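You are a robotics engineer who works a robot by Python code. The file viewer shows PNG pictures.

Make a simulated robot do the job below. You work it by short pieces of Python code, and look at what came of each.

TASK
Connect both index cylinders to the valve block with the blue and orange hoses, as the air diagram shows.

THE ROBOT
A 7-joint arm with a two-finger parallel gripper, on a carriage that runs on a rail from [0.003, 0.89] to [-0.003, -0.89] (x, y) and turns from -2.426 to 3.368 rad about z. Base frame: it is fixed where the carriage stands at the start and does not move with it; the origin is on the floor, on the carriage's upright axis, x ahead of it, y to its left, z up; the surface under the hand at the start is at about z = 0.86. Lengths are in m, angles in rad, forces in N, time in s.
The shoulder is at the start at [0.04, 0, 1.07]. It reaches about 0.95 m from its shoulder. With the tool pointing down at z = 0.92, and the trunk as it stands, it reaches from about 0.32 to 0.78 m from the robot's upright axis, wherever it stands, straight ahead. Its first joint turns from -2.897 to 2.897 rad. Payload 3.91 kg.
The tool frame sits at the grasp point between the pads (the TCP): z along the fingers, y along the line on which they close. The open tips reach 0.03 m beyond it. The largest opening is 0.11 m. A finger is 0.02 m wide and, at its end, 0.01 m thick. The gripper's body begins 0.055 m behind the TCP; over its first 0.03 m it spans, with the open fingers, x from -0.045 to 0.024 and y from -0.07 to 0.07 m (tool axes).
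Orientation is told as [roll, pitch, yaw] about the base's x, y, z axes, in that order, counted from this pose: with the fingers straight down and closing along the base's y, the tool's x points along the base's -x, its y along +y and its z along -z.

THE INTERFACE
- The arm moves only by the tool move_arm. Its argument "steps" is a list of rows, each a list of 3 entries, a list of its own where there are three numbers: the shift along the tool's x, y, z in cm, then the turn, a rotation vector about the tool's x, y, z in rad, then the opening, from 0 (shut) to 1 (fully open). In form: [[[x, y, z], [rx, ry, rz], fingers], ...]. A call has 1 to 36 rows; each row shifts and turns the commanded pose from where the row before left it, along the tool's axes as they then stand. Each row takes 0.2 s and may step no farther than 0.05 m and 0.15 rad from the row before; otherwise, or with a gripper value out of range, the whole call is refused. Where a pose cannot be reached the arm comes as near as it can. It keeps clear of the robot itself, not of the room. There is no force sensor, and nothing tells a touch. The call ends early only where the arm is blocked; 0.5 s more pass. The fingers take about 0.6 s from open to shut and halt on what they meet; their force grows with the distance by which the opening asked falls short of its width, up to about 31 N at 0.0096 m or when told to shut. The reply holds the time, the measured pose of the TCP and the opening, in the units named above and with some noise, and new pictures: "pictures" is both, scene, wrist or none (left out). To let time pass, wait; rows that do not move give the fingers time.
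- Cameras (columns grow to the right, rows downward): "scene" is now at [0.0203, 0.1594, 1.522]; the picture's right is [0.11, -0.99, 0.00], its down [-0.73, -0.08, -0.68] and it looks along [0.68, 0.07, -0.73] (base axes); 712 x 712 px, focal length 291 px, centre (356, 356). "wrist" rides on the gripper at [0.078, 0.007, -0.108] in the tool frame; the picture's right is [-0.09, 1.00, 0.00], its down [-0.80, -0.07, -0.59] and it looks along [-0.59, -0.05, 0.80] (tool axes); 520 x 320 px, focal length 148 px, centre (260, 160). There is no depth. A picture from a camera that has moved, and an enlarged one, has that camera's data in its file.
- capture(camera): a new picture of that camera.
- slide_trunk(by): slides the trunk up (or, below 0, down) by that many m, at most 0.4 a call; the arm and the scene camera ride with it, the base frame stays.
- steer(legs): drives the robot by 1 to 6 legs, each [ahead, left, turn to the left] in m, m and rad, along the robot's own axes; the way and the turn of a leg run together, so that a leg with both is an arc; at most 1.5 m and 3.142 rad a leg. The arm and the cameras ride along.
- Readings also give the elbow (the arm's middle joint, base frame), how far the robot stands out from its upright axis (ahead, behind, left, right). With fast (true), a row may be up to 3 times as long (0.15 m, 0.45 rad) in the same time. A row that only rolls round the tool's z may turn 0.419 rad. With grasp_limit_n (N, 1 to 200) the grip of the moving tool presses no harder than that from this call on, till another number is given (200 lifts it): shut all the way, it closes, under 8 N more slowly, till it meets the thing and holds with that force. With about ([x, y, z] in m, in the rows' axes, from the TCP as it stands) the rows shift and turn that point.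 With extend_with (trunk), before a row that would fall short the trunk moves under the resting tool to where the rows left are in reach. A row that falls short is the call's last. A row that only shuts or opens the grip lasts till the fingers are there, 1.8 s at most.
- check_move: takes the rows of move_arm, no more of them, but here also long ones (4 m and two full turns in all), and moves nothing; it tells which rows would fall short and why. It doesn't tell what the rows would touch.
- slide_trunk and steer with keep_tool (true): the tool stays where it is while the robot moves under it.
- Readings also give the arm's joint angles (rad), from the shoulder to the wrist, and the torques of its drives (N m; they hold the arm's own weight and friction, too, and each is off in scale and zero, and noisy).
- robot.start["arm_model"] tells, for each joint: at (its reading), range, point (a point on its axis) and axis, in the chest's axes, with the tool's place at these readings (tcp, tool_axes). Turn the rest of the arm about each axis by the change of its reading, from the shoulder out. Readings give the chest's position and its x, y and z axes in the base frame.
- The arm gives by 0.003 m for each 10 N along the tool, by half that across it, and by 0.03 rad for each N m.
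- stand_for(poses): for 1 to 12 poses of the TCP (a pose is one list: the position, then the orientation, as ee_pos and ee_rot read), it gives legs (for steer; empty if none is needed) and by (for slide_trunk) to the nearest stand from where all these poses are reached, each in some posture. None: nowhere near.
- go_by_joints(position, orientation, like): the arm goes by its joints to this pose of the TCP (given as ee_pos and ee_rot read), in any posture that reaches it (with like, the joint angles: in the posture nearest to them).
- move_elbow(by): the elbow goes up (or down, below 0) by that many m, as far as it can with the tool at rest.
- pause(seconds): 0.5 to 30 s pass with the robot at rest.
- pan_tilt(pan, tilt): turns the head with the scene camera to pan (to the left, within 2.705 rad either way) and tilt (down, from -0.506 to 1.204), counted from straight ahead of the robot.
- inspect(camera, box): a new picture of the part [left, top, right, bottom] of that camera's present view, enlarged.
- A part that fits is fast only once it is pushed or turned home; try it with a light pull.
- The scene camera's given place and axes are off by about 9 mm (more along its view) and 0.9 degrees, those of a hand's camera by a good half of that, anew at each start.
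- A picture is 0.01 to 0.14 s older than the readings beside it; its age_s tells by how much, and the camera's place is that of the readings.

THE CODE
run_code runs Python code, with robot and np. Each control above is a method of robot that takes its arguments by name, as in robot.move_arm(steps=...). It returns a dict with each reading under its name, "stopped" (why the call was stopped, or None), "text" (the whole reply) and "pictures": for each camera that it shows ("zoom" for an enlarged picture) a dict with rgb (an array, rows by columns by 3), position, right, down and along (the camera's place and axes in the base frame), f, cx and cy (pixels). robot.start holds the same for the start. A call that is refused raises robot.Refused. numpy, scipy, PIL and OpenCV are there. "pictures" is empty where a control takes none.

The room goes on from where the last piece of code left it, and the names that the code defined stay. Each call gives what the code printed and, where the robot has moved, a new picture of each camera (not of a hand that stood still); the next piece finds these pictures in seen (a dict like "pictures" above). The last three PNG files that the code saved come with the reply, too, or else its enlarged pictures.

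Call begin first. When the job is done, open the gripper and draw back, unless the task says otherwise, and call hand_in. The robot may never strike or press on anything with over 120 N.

Request:
begin()

```text
The code runs in /workdir/runs/start0.
time_s: 0.0
ee_pos: [0.4465, -0.1231, 1.2477]
ee_rot: [0.001, 0.001, 0.0]
finger_gap: 0.1102
joint angles: [0.316, 0.068, 0.024, 1.59, -0.002, 1.484, -0.291]
joint torques: [-0.95, -14.42, -0.67, -10.5, -0.2, 0.4, 0.06]
elbow: [0.1009, -0.0174, 1.4495]
trunk travel left (down, up): [-0.515, 0.075]
robot x, y, heading: [0.0017, 0.0005, 0.0]
stands out: [0.496, 0.209, 1.1, 1.1]
chest position: [-0.0018, 0.0001, 1.0692]
chest axes: [[1.0, 0.0, 0.0], [0.0, 1.0, 0.0], [0.0, 0.0, 1.0]]
head pan, tilt: [0.106, 0.822]
at 0 s; pictures: scene, wrist
```

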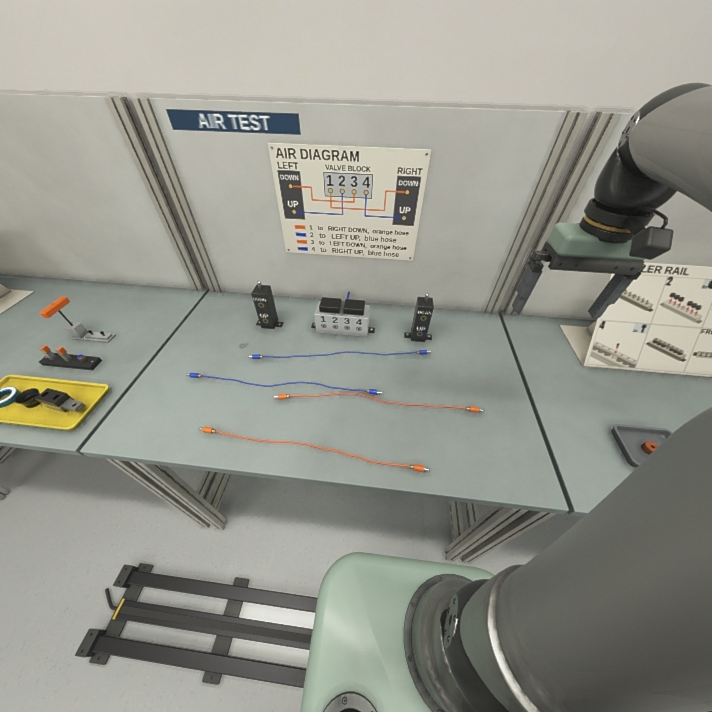

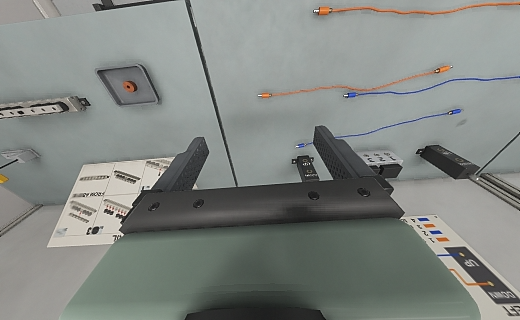

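```python
print(robot.start.keys())
print(robot.start['arm_model'])
for k,v in robot.start['pictures'].items():
    print(k,{a:b for a,b in v.items() if a!='rgb'})
r=robot.inspect(camera='scene',box=[255,130,445,275])
r=robot.inspect(camera='scene',box=[235,265,455,375])
r=robot.inspect(camera='scene',box=[170,320,510,500])
```

```text
dict_keys(['stopped', 'text', 'time_s', 'ee_pos', 'ee_rot', 'finger_gap', 'joint angles', 'joint torques', 'elbow', 'trunk travel left (down, up)', 'robot x, y, heading', 'stands out', 'chest position', 'chest axes', 'head pan, tilt', 'pictures', 'arm_model'])
{'at': [0.31643, 0.06824, 0.02426, 1.59017, -0.00175, 1.48336, -0.29217], 'range': [[-2.86234, 2.86234], [-1.46608, 2.05949], [-2.56563, 2.56563], [0.03491, 2.56563], [-2.86234, 2.86234], [-2.00713, 2.00713], [-3.00197, 3.00197]], 'point': [[0.04, 0.0, -0.16], [0.04, 0.0, 0.0], [0.0474, -0.0024, 0.1137], [0.1007, -0.0189, 0.3765], [0.2138, -0.053, 0.4041], [0.4473, -0.1232, 0.3827], [0.4473, -0.1232, 0.3127]], 'axis': [[0.0, 0.0, -1.0], [0.3112, 0.9503, 0.0], [0.0648, -0.0212, 0.9977], [0.2882, 0.9576, 0.0016], [0.954, -0.2869, -0.0874], [0.288, 0.9576, 0.0], [-0.0001, 0.0, -1.0]], 'slides': [False, False, False, False, False, False, False], 'tcp': [0.4473, -0.1232, 0.1777], 'tool_axes': [[-1.0, -0.0001, 0.0001], [-0.0001, 1.0, 0.0], [-0.0001, 0.0, -1.0]]}
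scene {'position': array([0.0203, 0.1594, 1.522 ]), 'right': array([ 0.1067, -0.9943,  0.    ]), 'down': array([-0.7286, -0.0782, -0.6805]), 'along': array([ 0.6766,  0.0726, -0.7327]), 'f': 291.2, 'cx': 356.0, 'cy': 356.0, 'age_s': 0.021}
wrist {'position': array([ 0.3688, -0.1165,  1.3569]), 'right': array([ 0.0863,  0.9962, -0.    ]), 'down': array([ 0.8022, -0.0695,  0.5929]), 'along': array([ 0.5907, -0.0512, -0.8053]), 'f': 148.3, 'cx': 260.0, 'cy': 160.0, 'age_s': 0.02}
at 0 s; pictures: 002_zoom.png, 003_zoom.png, 004_zoom.png
```

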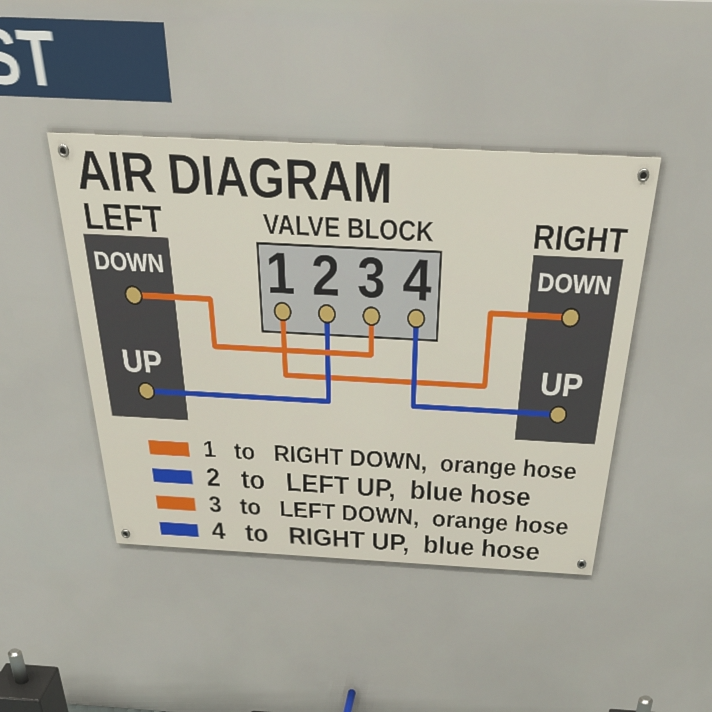

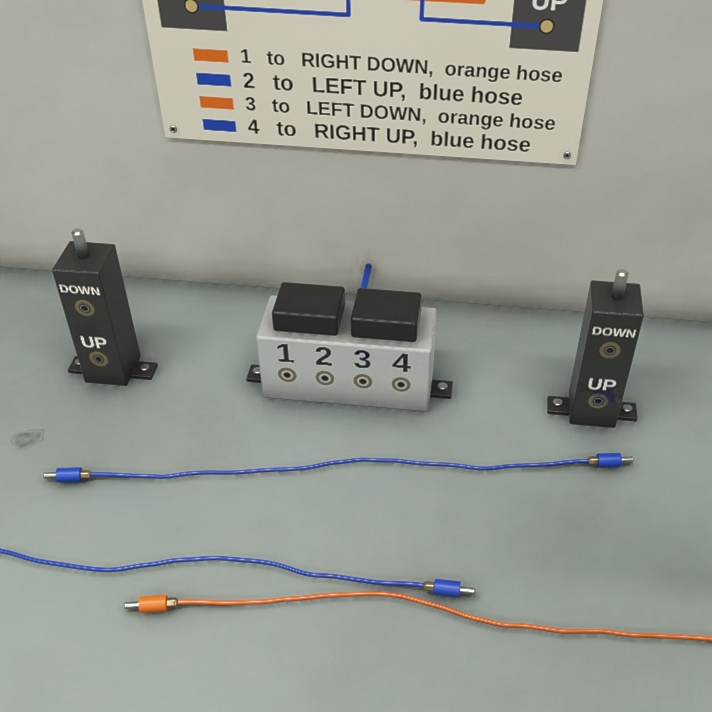

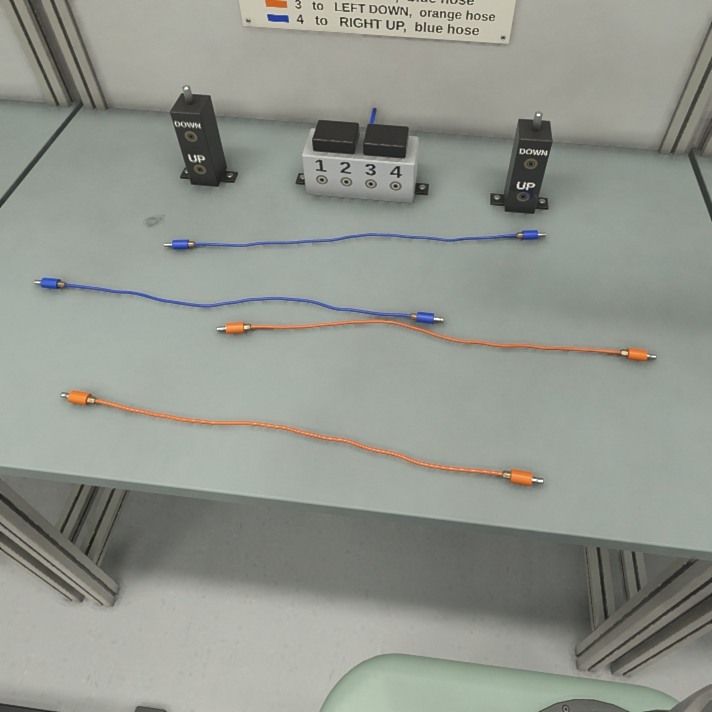

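```python
import numpy as np, cv2
from PIL import Image
from scipy.spatial.transform import Rotation as Rot
np.set_printoptions(precision=4,suppress=True,linewidth=160)
def ray(p,u,v):
    d=np.array(p['along'])+(u-p['cx'])/p['f']*np.array(p['right'])+(v-p['cy'])/p['f']*np.array(p['down'])
    return np.array(p['position']),d/np.linalg.norm(d)
def onz(p,u,v,z):
    o,d=ray(p,u,v); return o+d*(z-o[2])/d[2]
def onx(p,u,v,x):
    o,d=ray(p,u,v); return o+d*(x-o[0])/d[0]
def proj(p,X):
    d=np.array(X)-p['position']; z=d@p['along']
    return np.array([p['cx']+p['f']*(d@p['right'])/z,p['cy']+p['f']*(d@p['down'])/z])
def tri(rays):
    A=np.zeros((3,3));b=np.zeros(3)
    for o,d in rays:
        M=np.eye(3)-np.outer(d,d);A+=M;b+=M@o
    X=np.linalg.solve(A,b)
    return X,[np.linalg.norm(np.cross(X-o,d)) for o,d in rays]
S0=robot.start['pictures']['scene'];W0=robot.start['pictures']['wrist']
for n,uv in dict(b1L=(256,356.5),b1R=(424,352),b2L=(194,375),b2R=(374,392),o1L=(282,396.5),o1R=(475,409),o2L=(207,430),o2R=(419,467.5)).items():
    print(n,onz(S0,*uv,0.867))
for n,uv in dict(blkL=(316,332),blkR=(367,335),cylL1=(261,327.5),cylL2=(274,328),cylR1=(411,340),cylR2=(426,341),wall=(356,305),edge=(350,488)).items():
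    print(n,onz(S0,*uv,0.86))
print(tri([ray(S0,475,409),ray(W0,265,95.5)]))
print(tri([ray(S0,419,467.5),ray(W0,324,11)]))
print(tri([ray(S0,282,396.5),ray(W0,443,69)]))
r1=robot.inspect(camera='scene',box=[305,285,385,345])
r2=robot.inspect(camera='scene',box=[395,285,455,365])
r3=robot.inspect(camera='scene',box=[395,440,445,490])
```

```text
b1L [0.5904 0.5288 0.867 ]
b1R [0.6646 0.0159 0.867 ]
b2L [0.5005 0.6825 0.867 ]
b2R [0.4959 0.1606 0.867 ]
o1L [0.4543 0.4083 0.867 ]
o1R [ 0.4696 -0.1067  0.867 ]
o2L [0.3363 0.5655 0.867 ]
o2R [0.2977 0.0457 0.867 ]
blkL [0.7267 0.3704 0.86  ]
blkR [0.7303 0.1988 0.86  ]
cylL1 [0.729  0.5615 0.86  ]
cylL2 [0.7313 0.5167 0.86  ]
cylR1 [0.7218 0.0538 0.86  ]
cylR2 [0.7223 0.0053 0.86  ]
wall [0.8881 0.2525 0.86  ]
edge [0.2391 0.196  0.86  ]
(array([ 0.4839, -0.1123,  0.849 ]), [np.float64(0.002522313134274258), np.float64(0.0025223131342742944)])
(array([0.3042, 0.044 , 0.8533]), [np.float64(0.0009468619637733089), np.float64(0.0009468619637733242)])
(array([0.459 , 0.4107, 0.8551]), [np.float64(0.002993904994277078), np.float64(0.0029939049942771224)])
at 0 s; pictures: 005_zoom.png, 006_zoom.png, 007_zoom.png
```

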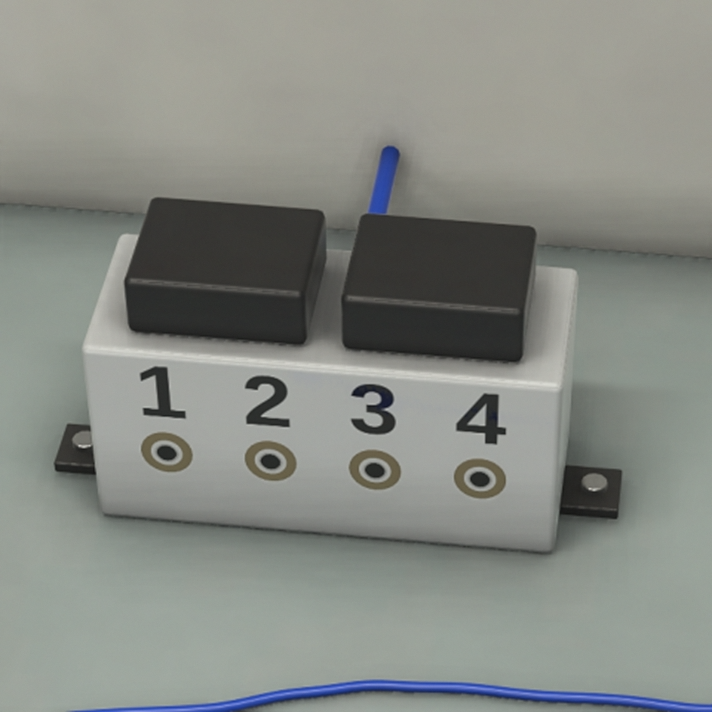

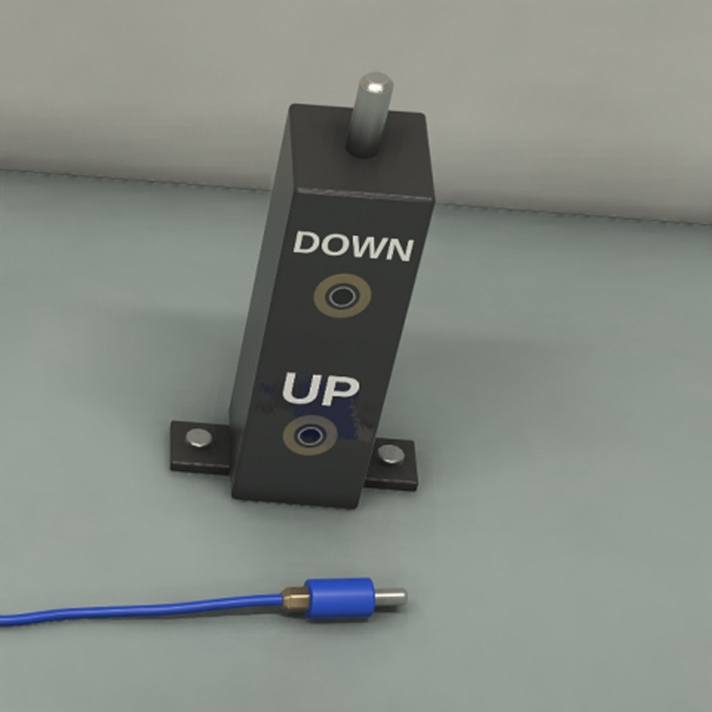

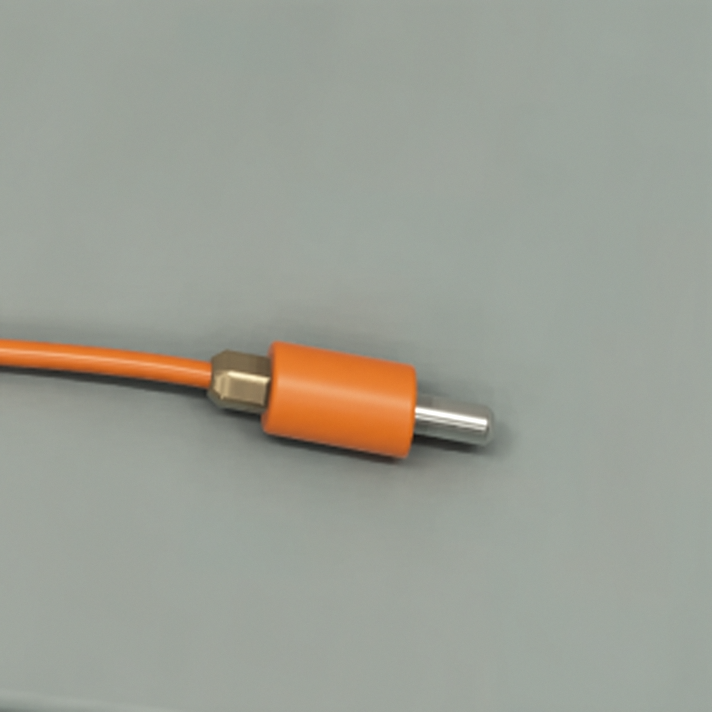

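```python
R0=np.diag([-1.,1,-1])
def Rm(rot): return Rot.from_euler('xyz',rot).as_matrix()@R0
def eul(R): return Rot.from_matrix(R@R0).as_euler('xyz')
def RT(tilt,yaw,roll=0): return Rm([roll,-np.radians(tilt),np.radians(yaw)])
ST={'r':robot.start,'g':1.0}
def cur():
    r=ST['r']; return np.array(r['ee_pos']),Rm(r['ee_rot'])
def rows_to(p0,Ra,p1,Rb,g,step=0.04,rstep=0.13):
    rv=Rot.from_matrix(Ra.T@Rb).as_rotvec()
    n=int(max(1,np.ceil(np.linalg.norm(p1-p0)/step),np.ceil(np.linalg.norm(rv)/rstep)))
    rows=[];R=Ra.copy()
    for i in range(n):
        rows.append([(R.T@(p1-p0)/n*100).tolist(),(rv/n).tolist(),float(g)])
        R=R@Rot.from_rotvec(rv/n).as_matrix()
    return rows
def show(r):
    print('t',r['time_s'],'pos',np.array(r['ee_pos']),'rot',np.degrees(r['ee_rot']).round(1),'gap',r['finger_gap'],'stop',r['stopped'])
    print('  q',r['joint angles'],'tau',r['joint torques'],'elbow',r['elbow'])
r=robot.steer(legs=[[0,0.28,0]]);ST['r']=r
print(r['text'])
```

```text
time_s: 2.1
ee_pos: [0.4486, 0.1561, 1.2484]
ee_rot: [0.001, 0.001, -0.002]
finger_gap: 0.1102
joint angles: [0.316, 0.068, 0.024, 1.59, -0.002, 1.484, -0.291]
joint torques: [-0.98, -13.62, -0.36, -10.39, -0.08, 0.45, -0.02]
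elbow: [0.1015, 0.2605, 1.4457]
trunk travel left (down, up): [-0.515, 0.075]
robot x, y, heading: [0.0007, 0.2785, -0.002]
stands out: [0.496, 0.209, 0.82, 1.38]
chest position: [0.0005, 0.2801, 1.0708]
chest axes: [[1.0, -0.0017, 0.0], [0.0017, 1.0, 0.0001], [0.0, -0.0001, 1.0]]
head pan, tilt: [0.106, 0.822]
at 2 s; pictures: scene, wrist
```

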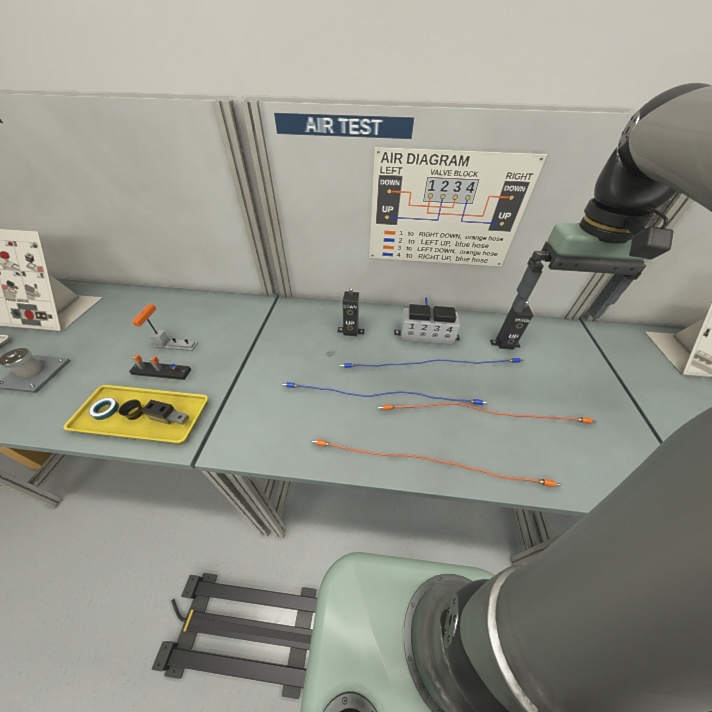

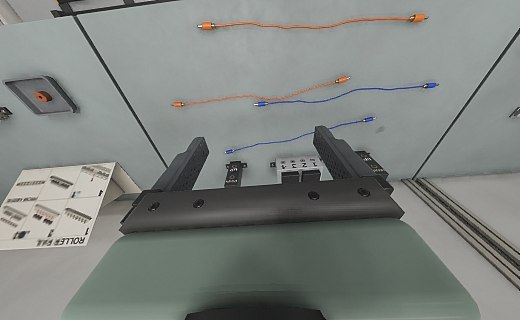

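```python
CMD={}
def sync():
    CMD['p'],CMD['R']=cur()
def go(p,R=None,g=None,step=0.04,rstep=0.13,pics='none',check=True,quiet=False,**kw):
    p=np.array(p,float)
    if R is None: R=CMD['R']
    if g is None: g=ST['g']
    rows=rows_to(CMD['p'],CMD['R'],p,R,g,step,rstep)
    for i in range(0,len(rows),36):
        r=robot.move_arm(steps=rows[i:i+36],pictures=pics,**kw); ST['r']=r
        if r['stopped']: break
    ST['g']=g
    CMD['p'],CMD['R']=p,R
    pm,Rm_=cur()
    e=pm-p; er=Rot.from_matrix(Rm_@R.T).as_rotvec()
    if not quiet or r['stopped']:
        show(r); print('  err mm',(e*1000).round(1),'deg',np.degrees(er).round(2))
    if r['stopped']:
        print(r['text']); sync(); raise RuntimeError('stopped')
    return r
def chk(*poses):
    p,R=CMD['p'],CMD['R'];rows=[]
    for p1,R1 in poses:
        p1=np.array(p1,float)
        rows+=rows_to(p,R,p1,R1,ST['g'],10,10);p,R=p1,R1
    print(robot.check_move(steps=rows)['text'])
sync()
chk(([0.58,0.28,1.05],RT(35,0)),([0.70,0.28,0.92],RT(35,0)),([0.70,0.03,0.92],RT(35,0)),([0.70,0.54,0.92],RT(35,0)))
r=go([0.58,0.28,1.05],RT(35,0),pics='both')
```

```text
every row is in reach
t 4.4 pos [0.5799 0.2797 1.0491] rot [ -0.1 -35.    0. ] gap 0.1102 stop None
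  q [0.065, 0.241, 0.072, 2.059, -0.077, 0.232, 0.068] tau [-0.44, -17.54, 0.07, -9.98, -0.06, -0.35, 0.03] elbow [0.1699, 0.2745, 1.4289]
  err mm [-0.1 -0.3 -0.9] deg [-0.05  0.05 -0.03]
at 4 s; pictures: scene, wrist
```

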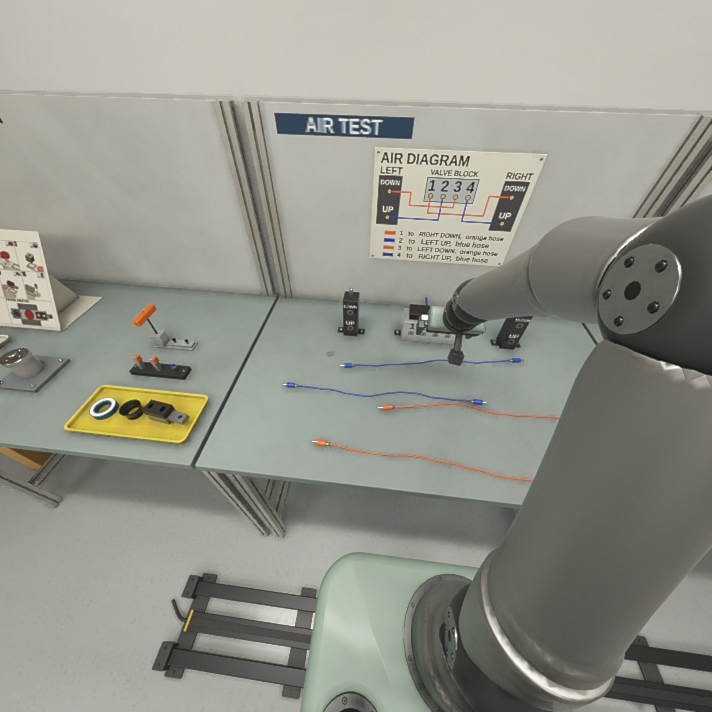

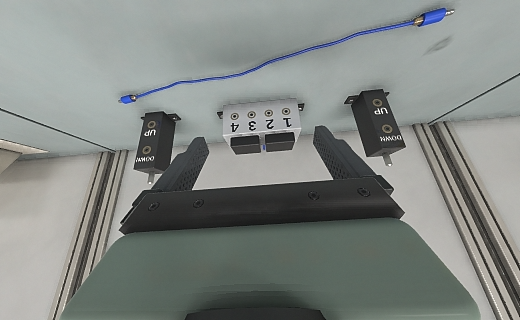

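```python
def zoom(cam,uv,half):
    W,H=(520,320) if cam=='wrist' else (712,712)
    u,v=uv
    hw=half; hh=half*H/W
    u=min(max(u,hw),W-hw); v=min(max(v,hh),H-hh)
    r=robot.inspect(camera=cam,box=[float(u-hw),float(v-hh),float(u+hw),float(v+hh)])
    z=dict(r['pictures']['zoom']); z['ee']=(np.array(r['ee_pos']),Rm(r['ee_rot'])) if 'ee_pos' in r else None
    return z
z1=zoom('wrist',(261,118),44)
z2=zoom('wrist',(150,138),44)
z3=zoom('wrist',(382,116),44)
print({a:b for a,b in z1.items() if a!='rgb'},z1['rgb'].shape)
print(robot.capture(camera='wrist').keys())
```

```text
{'position': array([0.4539, 0.2866, 1.0961]), 'right': array([0.0717, 0.9962, 0.0496]), 'down': array([ 0.315 , -0.0698,  0.9465]), 'along': array([ 0.9464, -0.0522, -0.3188]), 'f': 875.5, 'cx': 254.1, 'cy': 408.0, 'age_s': 0.048, 'ee': None} (320, 520, 3)
dict_keys(['stopped', 'text', 'taken', 'pictures'])
at 4 s; pictures: 013_zoom.png, 014_zoom.png, 015_zoom.png
```

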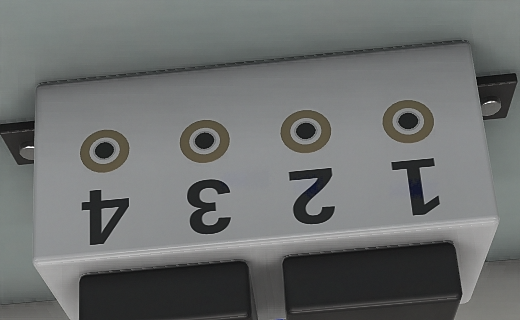

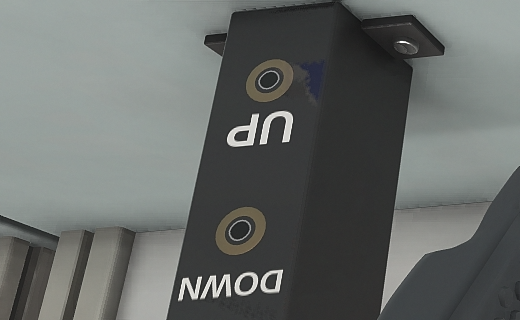

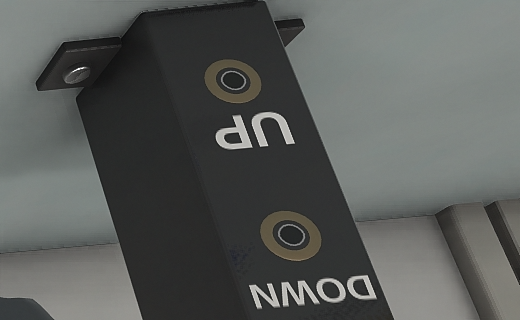

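```python
# scene zooms r1 (block) and r2 (right cylinder) from start
zs1=r1['pictures']['zoom'];zs2=r2['pictures']['zoom']
P={}
for n,a,b in [('1',(408,121),(167,453)),('2',(305.5,131),(271,461)),('3',(204.5,141),(374.5,470)),('4',(104.5,150.5),(480,479))]:
    X,e=tri([ray(z1,*a),ray(zs1,*b)]);P[n]=X;print(n,X,e)
for n,a,b in [('RU',(269.5,80),(310,435)),('RD',(240.5,230),(342,296))]:
    X,e=tri([ray(z2,*a),ray(zs2,*b)]);P[n]=X;print(n,X,e)
for n,a in [('LU',(232.5,80)),('LD',(291,235))]:
    P[n]=onx(z3,*a,P['1'][0]);print(n,P[n])
def rectify(z,C,e1,e2,half=0.016,res=0.0002):
    n=int(round(half/res)); g=np.arange(-n,n+1)*res
    A,B=np.meshgrid(g,g)
    X=C+A[...,None]*e1+B[...,None]*e2
    d=X-z['position'];zz=d@z['along']
    u=z['cx']+z['f']*(d@z['right'])/zz;v=z['cy']+z['f']*(d@z['down'])/zz
    return cv2.remap(np.ascontiguousarray(z['rgb']),(u-0.5).astype(np.float32),(v-0.5).astype(np.float32),cv2.INTER_LINEAR),g
EY=np.array([0,-1.,0]);EZ=np.array([0,0,-1.])
ims=[rectify(z,P[n],EY,EZ)[0] for n,z in [('1',z1),('2',z1),('3',z1),('4',z1),('RU',z2),('RD',z2),('LU',z3),('LD',z3)]]
Image.fromarray(np.vstack([np.hstack(ims[:4]),np.hstack(ims[4:])])).resize((1288,644)).save('rect.png')
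```

```text
1 [0.6643 0.3239 0.9446] [np.float64(0.0017492205418834304), np.float64(0.001749220541883344)]
2 [0.6804 0.2937 0.9317] [np.float64(0.0006715189032914183), np.float64(0.0006715189032914364)]
3 [0.6946 0.2606 0.9201] [np.float64(0.002212574469960224), np.float64(0.002212574469960234)]
4 [0.705  0.2246 0.9116] [np.float64(0.0032944822151373173), np.float64(0.0032944822151373147)]
RU [0.7213 0.032  0.8984] [np.float64(0.006344290169039675), np.float64(0.006344290169039581)]
RD [0.7227 0.0317 0.9601] [np.float64(0.005723608234363474), np.float64(0.005723608234363873)]
LU [0.6643 0.4689 0.9416]
LD [0.6643 0.4693 0.9897]
at 4 s; pictures: rect.png
```

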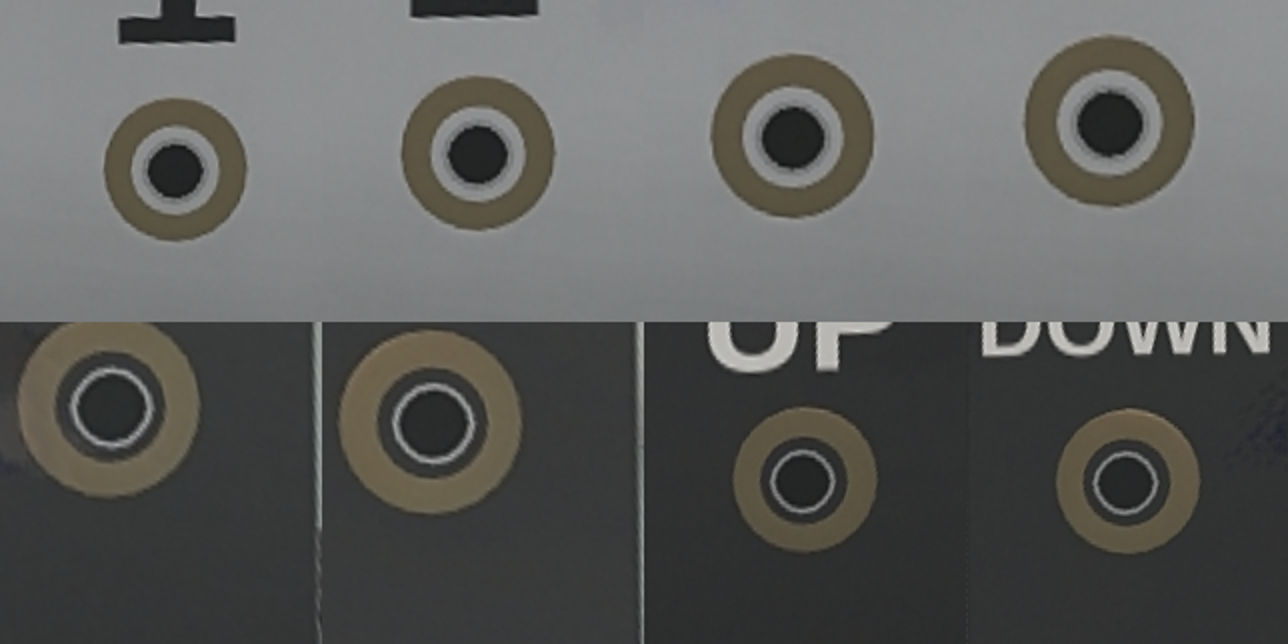

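```python
for n,z,a in [('1',z1,(408,121)),('2',z1,(305.5,131)),('3',z1,(204.5,141)),('4',z1,(104.5,150.5)),('RU',z2,(269.5,80)),('RD',z2,(240.5,230)),('LU',z3,(232.5,80)),('LD',z3,(291,235))]:
    P[n]=onx(z,*a,0.735);print(n,P[n])
def detect(z,C,half=0.024,res=0.0002,r0=0.0058,r1=0.0095):
    im,g=rectify(z,C,EY,EZ,half,res)
    f=im.astype(np.float32); ch=(f[...,0]-f[...,2])
    ch=np.clip(ch,-5,40)
    n=int(0.0115/res);gg=np.arange(-n,n+1)*res;rr=np.hypot(*np.meshgrid(gg,gg))
    T=np.clip((rr-r0)/res/2+.5,0,1)*np.clip((r1-rr)/res/2+.5,0,1)
    m=cv2.matchTemplate(ch,T.astype(np.float32),cv2.TM_CCOEFF_NORMED)
    _,s,_,(i,j)=cv2.minMaxLoc(m)
    if not(0<i<m.shape[1]-1 and 0<j<m.shape[0]-1): return None,0,im
    di=(m[j,i-1]-m[j,i+1])/(2*(m[j,i-1]-2*m[j,i]+m[j,i+1]));dj=(m[j-1,i]-m[j+1,i])/(2*(m[j-1,i]-2*m[j,i]+m[j+1,i]))
    a=g[0]+(i+di+n)*res;b=g[0]+(j+dj+n)*res
    X=C+a*EY+b*EZ
    im=im.copy();cv2.circle(im,(int(round(i+di+n)),int(round(j+dj+n))),int(r1/res),(255,0,0),1)
    return X,s,im
OBS=[];MNT=[]
def survey(names,tag,minscore=0.7):
    r=robot.pause(seconds=0.5);ST['r']=r
    w=robot.capture(camera='wrist')['pictures']['wrist']
    out=[]
    for n in names:
        uv=proj(w,P[n]);dz=(P[n]-w['position'])@w['along']
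        if dz<0.03 or not(10<uv[0]<510 and 8<uv[1]<180): continue
        z=zoom('wrist',uv,max(44,148*0.03/dz*1.6))
        X,s,im=detect(z,P[n])
        if X is not None and s>minscore:
            u=proj(z,X);OBS.append(dict(n=n,tag=tag,pos=np.array(z['position']),Rc=np.array([z['right'],z['down'],z['along']]).T,xy=np.array([(u[0]-z['cx'])/z['f'],(u[1]-z['cy'])/z['f']]),s=s))
            out.append(f"{n}:{s:.2f}")
        else: out.append(f"({n}:{s:.2f})")
    print(tag,' '.join(out))
ALL=['1','2','3','4','RU','RD','LU','LD']
survey(ALL,'a')
views=[([0.62,0.28,0.97],RT(35,0)),([0.62,0.42,0.99],RT(30,-30)),([0.62,0.52,1.0],RT(35,0)),([0.60,0.36,1.0],RT(25,30)),([0.62,0.15,0.99],RT(30,30)),([0.62,0.04,1.0],RT(35,0)),([0.60,0.2,1.0],RT(25,-30))]
chk(*views)
```

```text
1 [0.735  0.3345 0.8923]
2 [0.735  0.296  0.8928]
3 [0.735  0.2576 0.8934]
4 [0.735  0.2192 0.8938]
RU [0.735  0.0244 0.8962]
RD [0.735  0.0254 0.9599]
LU [0.735  0.5301 0.8897]
LD [0.735  0.5307 0.954 ]
a 1:0.97 2:0.97 3:0.97 4:0.97 RU:0.96 RD:0.97 LU:0.97 LD:0.97
every row is in reach
at 5 s; pictures: scene, wrist, 024_zoom.png, 025_zoom.png, 026_zoom.png
```

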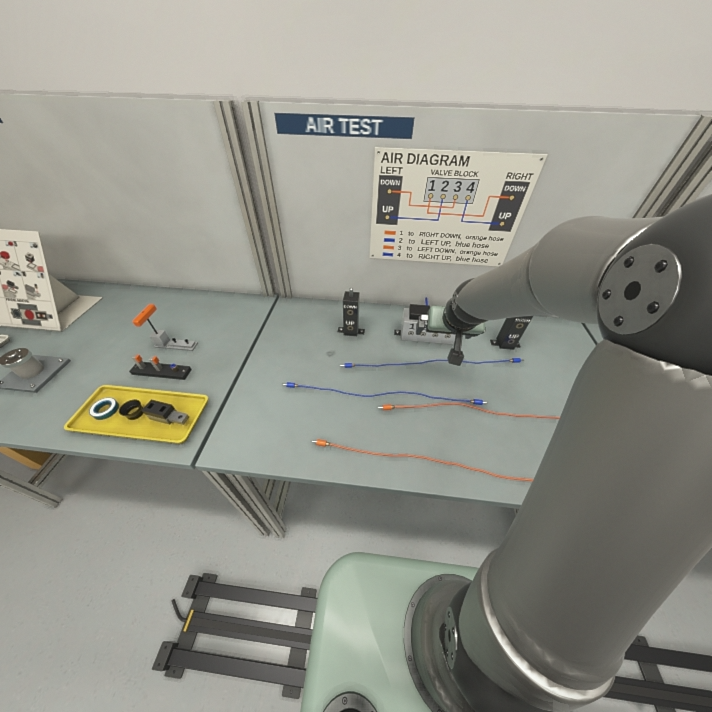

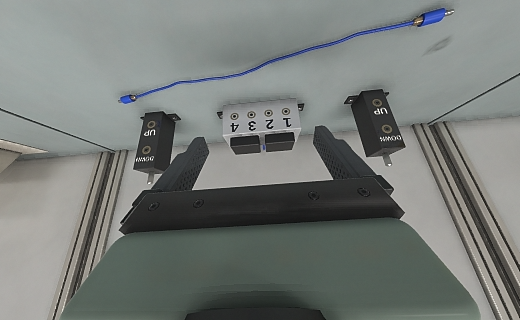

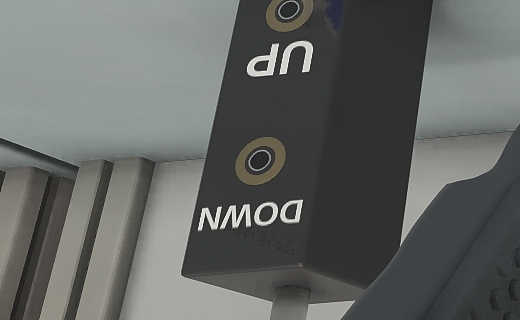

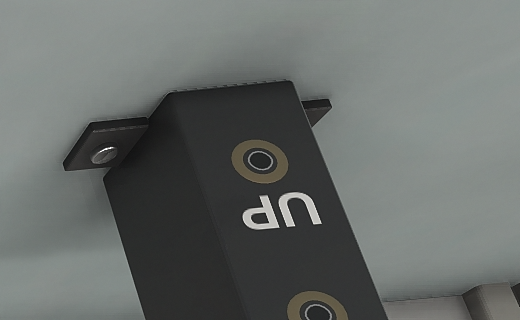

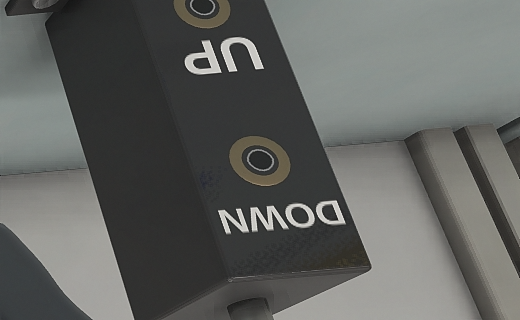

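```python
for i,(p,R) in enumerate(views):
    r=go(p,R,pics='wrist')
    w=r['pictures']['wrist'];pm,Rt=cur()
    MNT.append((Rt.T@(w['position']-pm),Rt.T@np.array([w['right'],w['down'],w['along']]).T))
    survey(ALL,f'v{i}')
for m in MNT: print(m[0],m[1].ravel())
```

```text
t 6.0 pos [0.6193 0.2785 0.9682] rot [ -0.1 -35.    0.1] gap 0.1102 stop None
  q [0.023, 0.468, 0.024, 1.991, -0.099, 0.075, 0.091] tau [-1.27, -22.83, -0.83, -8.52, -0.16, -0.36, 0.12] elbow [0.2437, 0.276, 1.3949]
  err mm [-0.7 -1.5 -1.8] deg [-0.05  0.05  0.08]
v0 1:0.98 2:0.98 3:0.98 4:0.98 RU:0.97 LU:0.97 LD:0.94
t 8.0 pos [0.6193 0.4207 0.99  ] rot [  0.1 -30.1 -30.1] gap 0.1102 stop None
  q [-0.855, 0.637, -0.654, 1.744, -0.063, 0.52, 0.942] tau [-0.68, -23.58, -4.67, -8.89, -0.53, 0.16, 0.07] elbow [0.2239, 0.4525, 1.3576]
  err mm [-0.7  0.7  0. ] deg [-0.03 -0.14 -0.11]
v1 1:0.97 2:0.96 3:0.96 4:0.95 (RU:0.00) LU:0.97 LD:0.97
t 9.9 pos [0.6183 0.5202 0.9991] rot [  0.  -35.2   0.2] gap 0.1102 stop None
  q [-0.815, 0.569, -0.443, 1.772, -0.159, 0.298, 0.635] tau [-1.49, -22.86, -3.68, -9.67, -0.25, -0.19, 0.13] elbow [0.2119, 0.4381, 1.3735]
  err mm [-1.7  0.2 -0.9] deg [ 0.   -0.24  0.17]
v2 1:0.97 2:0.97 3:0.97 4:0.97 RU:0.95 LU:0.97 LD:0.96
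t 11.8 pos [0.602  0.3592 0.9987] rot [ -0.1 -25.2  30. ] gap 0.1102 stop None
  q [0.236, 0.461, 0.387, 1.874, 0.031, 0.436, -0.468] tau [-1.05, -21.14, 0.33, -9.16, -0.17, -0.12, 0.11] elbow [0.2361, 0.2467, 1.3957]
  err mm [ 2.  -0.8 -1.3] deg [-0.01 -0.18 -0.08]
v3 1:0.98 2:0.93 3:0.98 4:0.98 LU:0.96
t 13.9 pos [0.6167 0.1488 0.9904] rot [ -0.3 -30.1  30.3] gap 0.1102 stop None
  q [0.799, 0.606, 0.593, 1.765, 0.145, 0.508, -0.997] tau [-0.87, -23.83, 2.42, -9.14, 0.03, -0.03, 0.11] elbow [0.2259, 0.1172, 1.3644]
  err mm [-3.3 -1.2  0.4] deg [-0.15 -0.24  0.17]
v4 1:0.96 2:0.97 3:0.97 4:0.97 RU:0.93 RD:0.92 (LU:0.09)
t 16.2 pos [0.6178 0.0389 1.0015] rot [ -0.1 -35.3   0.2] gap 0.1102 stop None
  q [0.789, 0.56, 0.403, 1.768, 0.241, 0.307, -0.716] tau [-1.06, -24.42, 1.68, -9.29, -0.02, -0.14, 0.03] elbow [0.2131, 0.1282, 1.3727]
  err mm [-2.2 -1.1  1.5] deg [-0.05 -0.29  0.14]
v5 1:0.97 2:0.97 3:0.97 4:0.97 RU:0.85 RD:0.97
t 18.2 pos [0.5988 0.1988 1.0004] rot [  0.  -25.2 -30.1] gap 0.1102 stop None
  q [-0.283, 0.463, -0.447, 1.881, 0.024, 0.435, 0.421] tau [-1.45, -20.5, -1.99, -9.71, -0.14, 0.02, 0.01] elbow [0.2395, 0.3171, 1.3932]
  err mm [-1.2 -1.2  0.4] deg [-0.11 -0.18 -0.14]
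v6 1:0.98 2:0.98 3:0.98 4:0.97 RU:0.95
[ 0.076   0.0059 -0.1106] [-0.0891 -0.8017 -0.5911  0.9961 -0.0712 -0.0536  0.0008 -0.5935  0.8049]
[ 0.0778  0.0071 -0.1088] [-0.0912 -0.7995 -0.5937  0.9959 -0.073  -0.0547  0.0005 -0.5962  0.8029]
[ 0.0752  0.0066 -0.1103] [-0.0872 -0.8004 -0.5931  0.9962 -0.0695 -0.0525  0.0008 -0.5954  0.8034]
[ 0.0783  0.0081 -0.1093] [-0.0906 -0.8011 -0.5916  0.9959 -0.0736 -0.0528 -0.0012 -0.594   0.8044]
[ 0.0763  0.0074 -0.11  ] [-0.0867 -0.8021 -0.5909  0.9963 -0.0701 -0.0512 -0.0004 -0.5931  0.8052]
[ 0.0774  0.0073 -0.1086] [-0.0889 -0.8012 -0.5918  0.996  -0.0709 -0.0533  0.0008 -0.5942  0.8044]
[ 0.0764  0.0054 -0.1104] [-0.0885 -0.8004 -0.593   0.9961 -0.0704 -0.0537  0.0012 -0.5954  0.8034]
at 19 s; pictures: scene, wrist, 091_zoom.png, 092_zoom.png, 093_zoom.png
```

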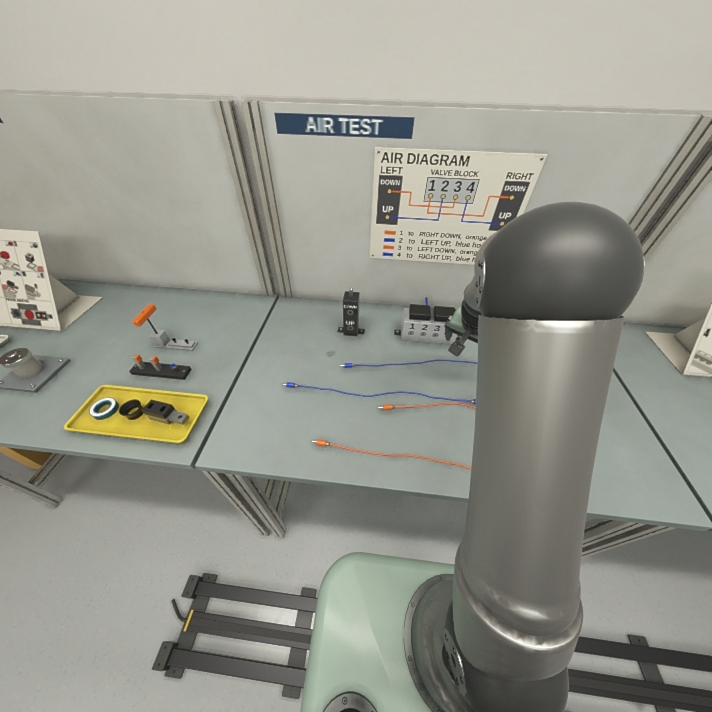

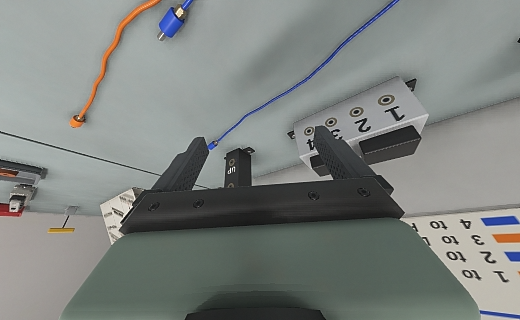

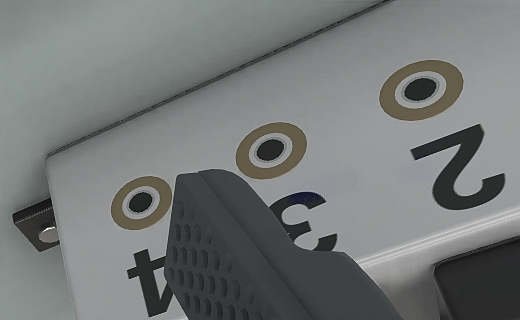

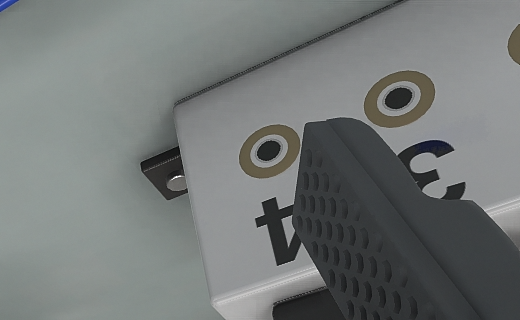

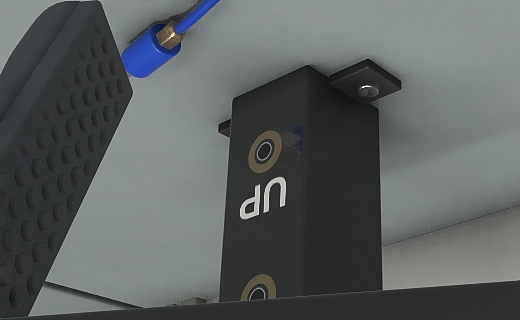

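```python
from scipy.optimize import least_squares
def ba(obs,names,verbose=True):
    def res(x):
        dR=Rot.from_rotvec(x[:3]).as_matrix();dt=x[3:6];k=x[6]
        out=[]
        for o in obs:
            X=x[7+3*names.index(o['n']):][:3]
            c=(o['Rc']@dR).T@(X-o['pos']-o['Rc']@dt)
            xy=c[:2]/c[2]
            xy=xy*(1+k*(xy@xy))
            d=np.linalg.norm(c)
            out+=list((xy-o['xy'])*c[2]*c[2]/d*1000)
        out+=list(dt/0.005*0.1)+list(x[:3]/0.01*0.1)+[k*KW]
        return np.array(out)
    x0=np.r_[np.zeros(7),np.concatenate([P[n] for n in names])]
    s=least_squares(res,x0,loss='soft_l1',f_scale=0.3,x_scale=0.001)
    rr=res(s.x)[:-7].reshape(-1,2)
    cov=np.linalg.inv(s.jac.T@s.jac)*rr.var()
    if verbose:
        print('rms',rr.std(),'rot deg',np.degrees(s.x[:3]),'dt mm',s.x[3:6]*1000,'k',s.x[6],'sd',np.sqrt(np.diag(cov))[:10]*1000)
        for i,n in enumerate(names): print(n,s.x[7+3*i:10+3*i])
    return s.x,rr
KW=1000
x,rr=ba(OBS,ALL)
for t in sorted(set(o['tag'] for o in OBS)):
    print(t,' '.join(f"{o['n']}({e[0]:.2f},{e[1]:.2f})" for o,e in zip(OBS,rr) if o['tag']==t))
KW=0.1
x2,rr2=ba(OBS,ALL)
for i in range(4):
    r=robot.pause(seconds=0.5);w=robot.capture(camera='wrist')['pictures']['wrist'];print(r['ee_pos'],r['ee_rot'],w['position'],w['along'],w['right'])
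```

```text
rms 0.4614417486748623 rot deg [-0.2598  0.2383  0.5521] dt mm [ 0.2051  7.9708 -0.7762] k 0.00017050928301650924 sd [3.3855 1.8001 0.7948 0.7384 2.0331 1.015  0.5452 0.414  0.5517 2.2821]
1 [0.7342 0.3357 0.9044]
2 [0.7344 0.2977 0.9043]
3 [0.7345 0.2597 0.9043]
4 [0.7347 0.2217 0.9042]
RU [0.7351 0.0279 0.9042]
RD [0.7369 0.0275 0.9669]
LU [0.7346 0.5284 0.904 ]
LD [0.7346 0.5284 0.9671]
a 1(-0.22,-0.48) 2(-0.23,-0.54) 3(-0.22,-0.55) 4(-0.25,-0.60) RU(-0.70,-0.61) RD(0.02,-0.30) LU(-0.75,-0.05) LD(-0.78,-0.11)
v0 1(1.27,-0.10) 2(1.37,-0.12) 3(1.48,-0.17) 4(1.50,-0.22) RU(1.28,-0.22) LU(0.20,0.03) LD(0.27,-0.12)
v1 1(0.02,0.80) 2(0.01,0.86) 3(0.07,0.95) 4(0.11,0.97) LU(0.13,0.35) LD(0.27,0.34)
v2 1(0.08,-0.06) 2(0.16,-0.11) 3(0.22,-0.11) 4(0.26,-0.13) RU(0.17,-0.15) LU(0.03,0.03) LD(-0.08,-0.05)
v3 1(-0.11,-0.01) 2(-0.20,0.08) 3(-0.42,0.07) 4(-0.59,0.07) LU(0.11,-0.28)
v4 1(0.01,0.44) 2(0.04,0.44) 3(0.05,0.43) 4(0.06,0.37) RU(0.03,0.19) RD(-0.07,0.23)
v5 1(-0.07,0.07) 2(-0.02,0.05) 3(0.05,0.07) 4(0.10,0.06) RU(0.15,0.10) RD(0.01,0.02)
v6 1(-0.14,-0.36) 2(-0.25,-0.31) 3(-0.38,-0.23) 4(-0.54,-0.12) RU(-1.26,0.53)
rms 0.46219392785711666 rot deg [-0.2552  0.244   0.5568] dt mm [ 0.1806  8.8386 -1.515 ] k 0.002204059254498496 sd [3.2209 1.73   0.7995 0.7234 2.1213 1.1492 1.518  0.4319 0.5702 2.3788]
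1 [0.7342 0.3356 0.9052]
2 [0.7343 0.2977 0.9052]
3 [0.7345 0.2597 0.9052]
4 [0.7346 0.2217 0.9051]
RU [0.7361 0.0276 0.9045]
RD [0.7368 0.0274 0.9678]
LU [0.7346 0.5284 0.9049]
LD [0.7347 0.5284 0.9679]
[0.5992, 0.1997, 1.0006] [-0.004, -0.439, -0.523] [0.502  0.2645 1.0664] [ 0.7342 -0.4834 -0.4768] [0.5663 0.8234 0.0372]
[0.5992, 0.1997, 1.0006] [-0.004, -0.439, -0.523] [0.502  0.2645 1.0664] [ 0.7343 -0.4833 -0.4768] [0.5662 0.8234 0.0372]
[0.5992, 0.1997, 1.0006] [-0.004, -0.439, -0.523] [0.502  0.2645 1.0664] [ 0.7342 -0.4833 -0.4768] [0.5662 0.8234 0.0372]
[0.5992, 0.1997, 1.0006] [-0.004, -0.439, -0.523] [0.502  0.2645 1.0664] [ 0.7343 -0.4833 -0.4768] [0.5662 0.8234 0.0372]
at 21 s; pictures: scene, wrist
```

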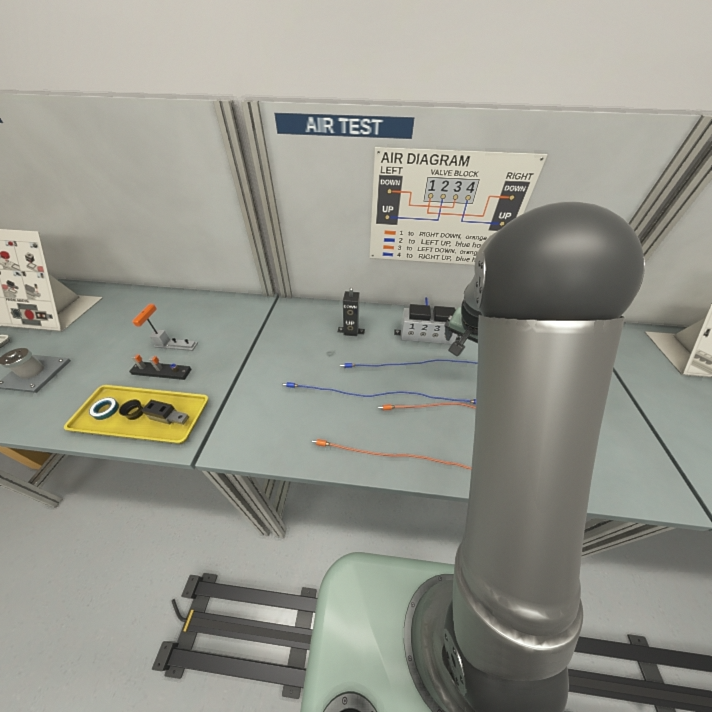

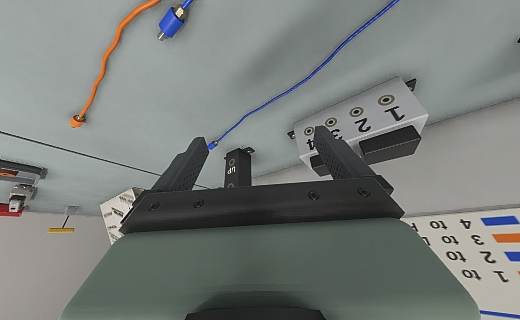

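```python
KW=1000
for i,n in enumerate(ALL): P[n]=x[7+3*i:10+3*i].copy()
LOG={}
def logview(tag):
    r=robot.pause(seconds=0.5);ST['r']=r
    w=robot.capture(camera='wrist')['pictures']['wrist']
    LOG[tag]=dict(cmd=(CMD['p'].copy(),CMD['R'].copy()),ee=cur(),cam=(np.array(w['position']),np.array([w['right'],w['down'],w['along']]).T),q=r['joint angles'])
views=[([0.60,0.28,1.08],RT(0,0)),([0.58,0.28,0.98],RT(10,0)),([0.62,0.28,0.96],RT(50,0)),([0.62,0.28,0.99],RT(30,0,0.5)),([0.62,0.28,0.99],RT(30,0,-0.5)),([0.66,0.28,0.95],RT(35,0)),([0.65,0.28,1.08],RT(35,0)),([0.60,0.28,1.10],RT(-10,0)),([0.60,0.30,1.0],RT(35,0))]
chk(*views)
for i,(p,R) in enumerate(views):
    r=go(p,R)
    logview(f'w{i}')
    survey(ALL,f'w{i}')
```

```text
every row is in reach
t 22.4 pos [0.5981 0.2807 1.0805] rot [0.1 0.  0.1] gap 0.1102 stop None
  q [-0.133, 0.489, -0.187, 1.484, 0.096, 1.175, -0.072] tau [-0.79, -24.26, -1.4, -10.54, -0.08, 0.38, 0.06] elbow [0.2541, 0.3014, 1.3883]
  err mm [-1.9  0.7  0.5] deg [0.11 0.   0.06]
w0 1:0.95 2:0.96 3:0.95 4:0.95 RU:0.94 (LU:0.00) (LD:0.00)
t 24.4 pos [0.578  0.28   0.9811] rot [ -0.1 -10.4  -0.2] gap 0.1102 stop None
  q [-0.152, 0.476, -0.192, 1.82, 0.145, 0.677, -0.115] tau [-0.67, -22.93, -1.39, -9.15, -0.22, 0.26, 0.0] elbow [0.248, 0.3036, 1.3882]
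  err mm [-2.   0.   1.1] deg [-0.06 -0.37 -0.24]
w1 (LU:0.00)
t 26.9 pos [0.6183 0.2799 0.9617] rot [  0.  -50.    0.4] gap 0.1102 stop None
  q [0.155, 0.496, 0.18, 2.142, 0.148, -0.367, -0.206] tau [-1.13, -21.37, 0.35, -7.43, -0.3, -0.55, 0.09] elbow [0.2554, 0.2544, 1.3873]
  err mm [-1.7 -0.1  1.7] deg [ 0.   -0.02  0.4 ]
w2 1:0.96 2:0.97 3:0.98 4:0.98 RU:0.97 RD:0.97 (LU:0.00) (LD:0.00)
t 29.4 pos [0.6162 0.2811 0.9878] rot [ 28.7 -30.    0.1] gap 0.1102 stop None
  q [0.958, 0.815, 1.059, 1.859, -0.222, 0.398, -0.173] tau [-0.56, -21.26, 6.14, -6.71, 0.2, -0.25, 0.05] elbow [0.2352, 0.0644, 1.3157]
  err mm [-3.8  1.1 -2.2] deg [ 0.05 -0.02  0.14]
w3 1:0.98 2:0.98 3:0.91 (4:0.20) LU:0.95 LD:0.90
t 32.5 pos [0.6205 0.2809 0.99  ] rot [-28.6 -30.   -0.1] gap 0.1102 stop None
  q [-0.482, 0.55, -0.361, 1.857, -0.871, 0.546, 1.052] tau [-1.32, -22.77, -2.43, -8.52, -0.79, 0.4, 0.07] elbow [0.2479, 0.3761, 1.3745]
  err mm [0.5 0.9 0. ] deg [-0.   -0.02 -0.06]
w4 (1:0.00) 2:0.75 3:0.98 4:0.97 RU:0.95 RD:0.94
t 34.8 pos [0.6585 0.2798 0.951 ] rot [ -0.2 -35.2   0. ] gap 0.1102 stop None
  q [0.106, 0.579, 0.14, 1.862, -0.67, 0.113, 0.632] tau [-0.18, -24.82, 0.67, -8.55, -0.27, -0.22, 0.04] elbow [0.278, 0.2592, 1.3659]
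  err mm [-1.5 -0.2  1. ] deg [-0.19 -0.18 -0.13]
w5 1:0.98 2:0.98 3:0.98 4:0.98 RU:0.97 LU:0.96 LD:0.95
t 37.1 pos [0.649  0.2803 1.0802] rot [ -0.1 -35.    0. ] gap 0.1102 stop None
  q [0.38, 0.387, 0.48, 1.792, -0.468, 0.421, 0.386] tau [-1.35, -20.73, 0.68, -10.83, -0.49, -0.37, 0.12] elbow [0.2109, 0.2343, 1.4097]
  err mm [-1.   0.3  0.2] deg [-0.09 -0.01 -0.07]
w6 (1:0.00) (2:0.00) (3:0.00) (4:0.00) RU:0.96 RD:0.96 (LU:0.38) (LD:0.00)
t 39.9 pos [0.5978 0.281  1.0994] rot [ 0.1 10.1  0.2] gap 0.1102 stop None
  q [0.346, 0.628, 0.571, 1.293, -0.295, 1.485, 0.209] tau [-1.17, -25.85, 1.85, -9.62, -0.27, 0.52, 0.04] elbow [0.2818, 0.2122, 1.3574]
  err mm [-2.2  1.  -0.6] deg [0.11 0.08 0.21]
w7 (1:0.00) (2:0.00) 3:0.94 4:0.94 (RU:0.00) (LU:0.45)
t 42.7 pos [0.5986 0.3006 0.9982] rot [  0.1 -35.2   0. ] gap 0.1102 stop None
  q [0.11, 0.377, 0.187, 2.044, -0.696, 0.141, 0.702] tau [-1.51, -20.68, 0.14, -8.97, -0.33, -0.27, 0.05] elbow [0.2141, 0.2695, 1.4105]
  err mm [-1.4  0.6 -1.8] deg [ 0.09 -0.24  0.07]
w8 1:0.98 2:0.98 3:0.98 4:0.97 RU:0.96 RD:0.97 (LU:0.00) (LD:0.00)
at 44 s; pictures: scene, wrist, 204_zoom.png, 205_zoom.png, 206_zoom.png
```

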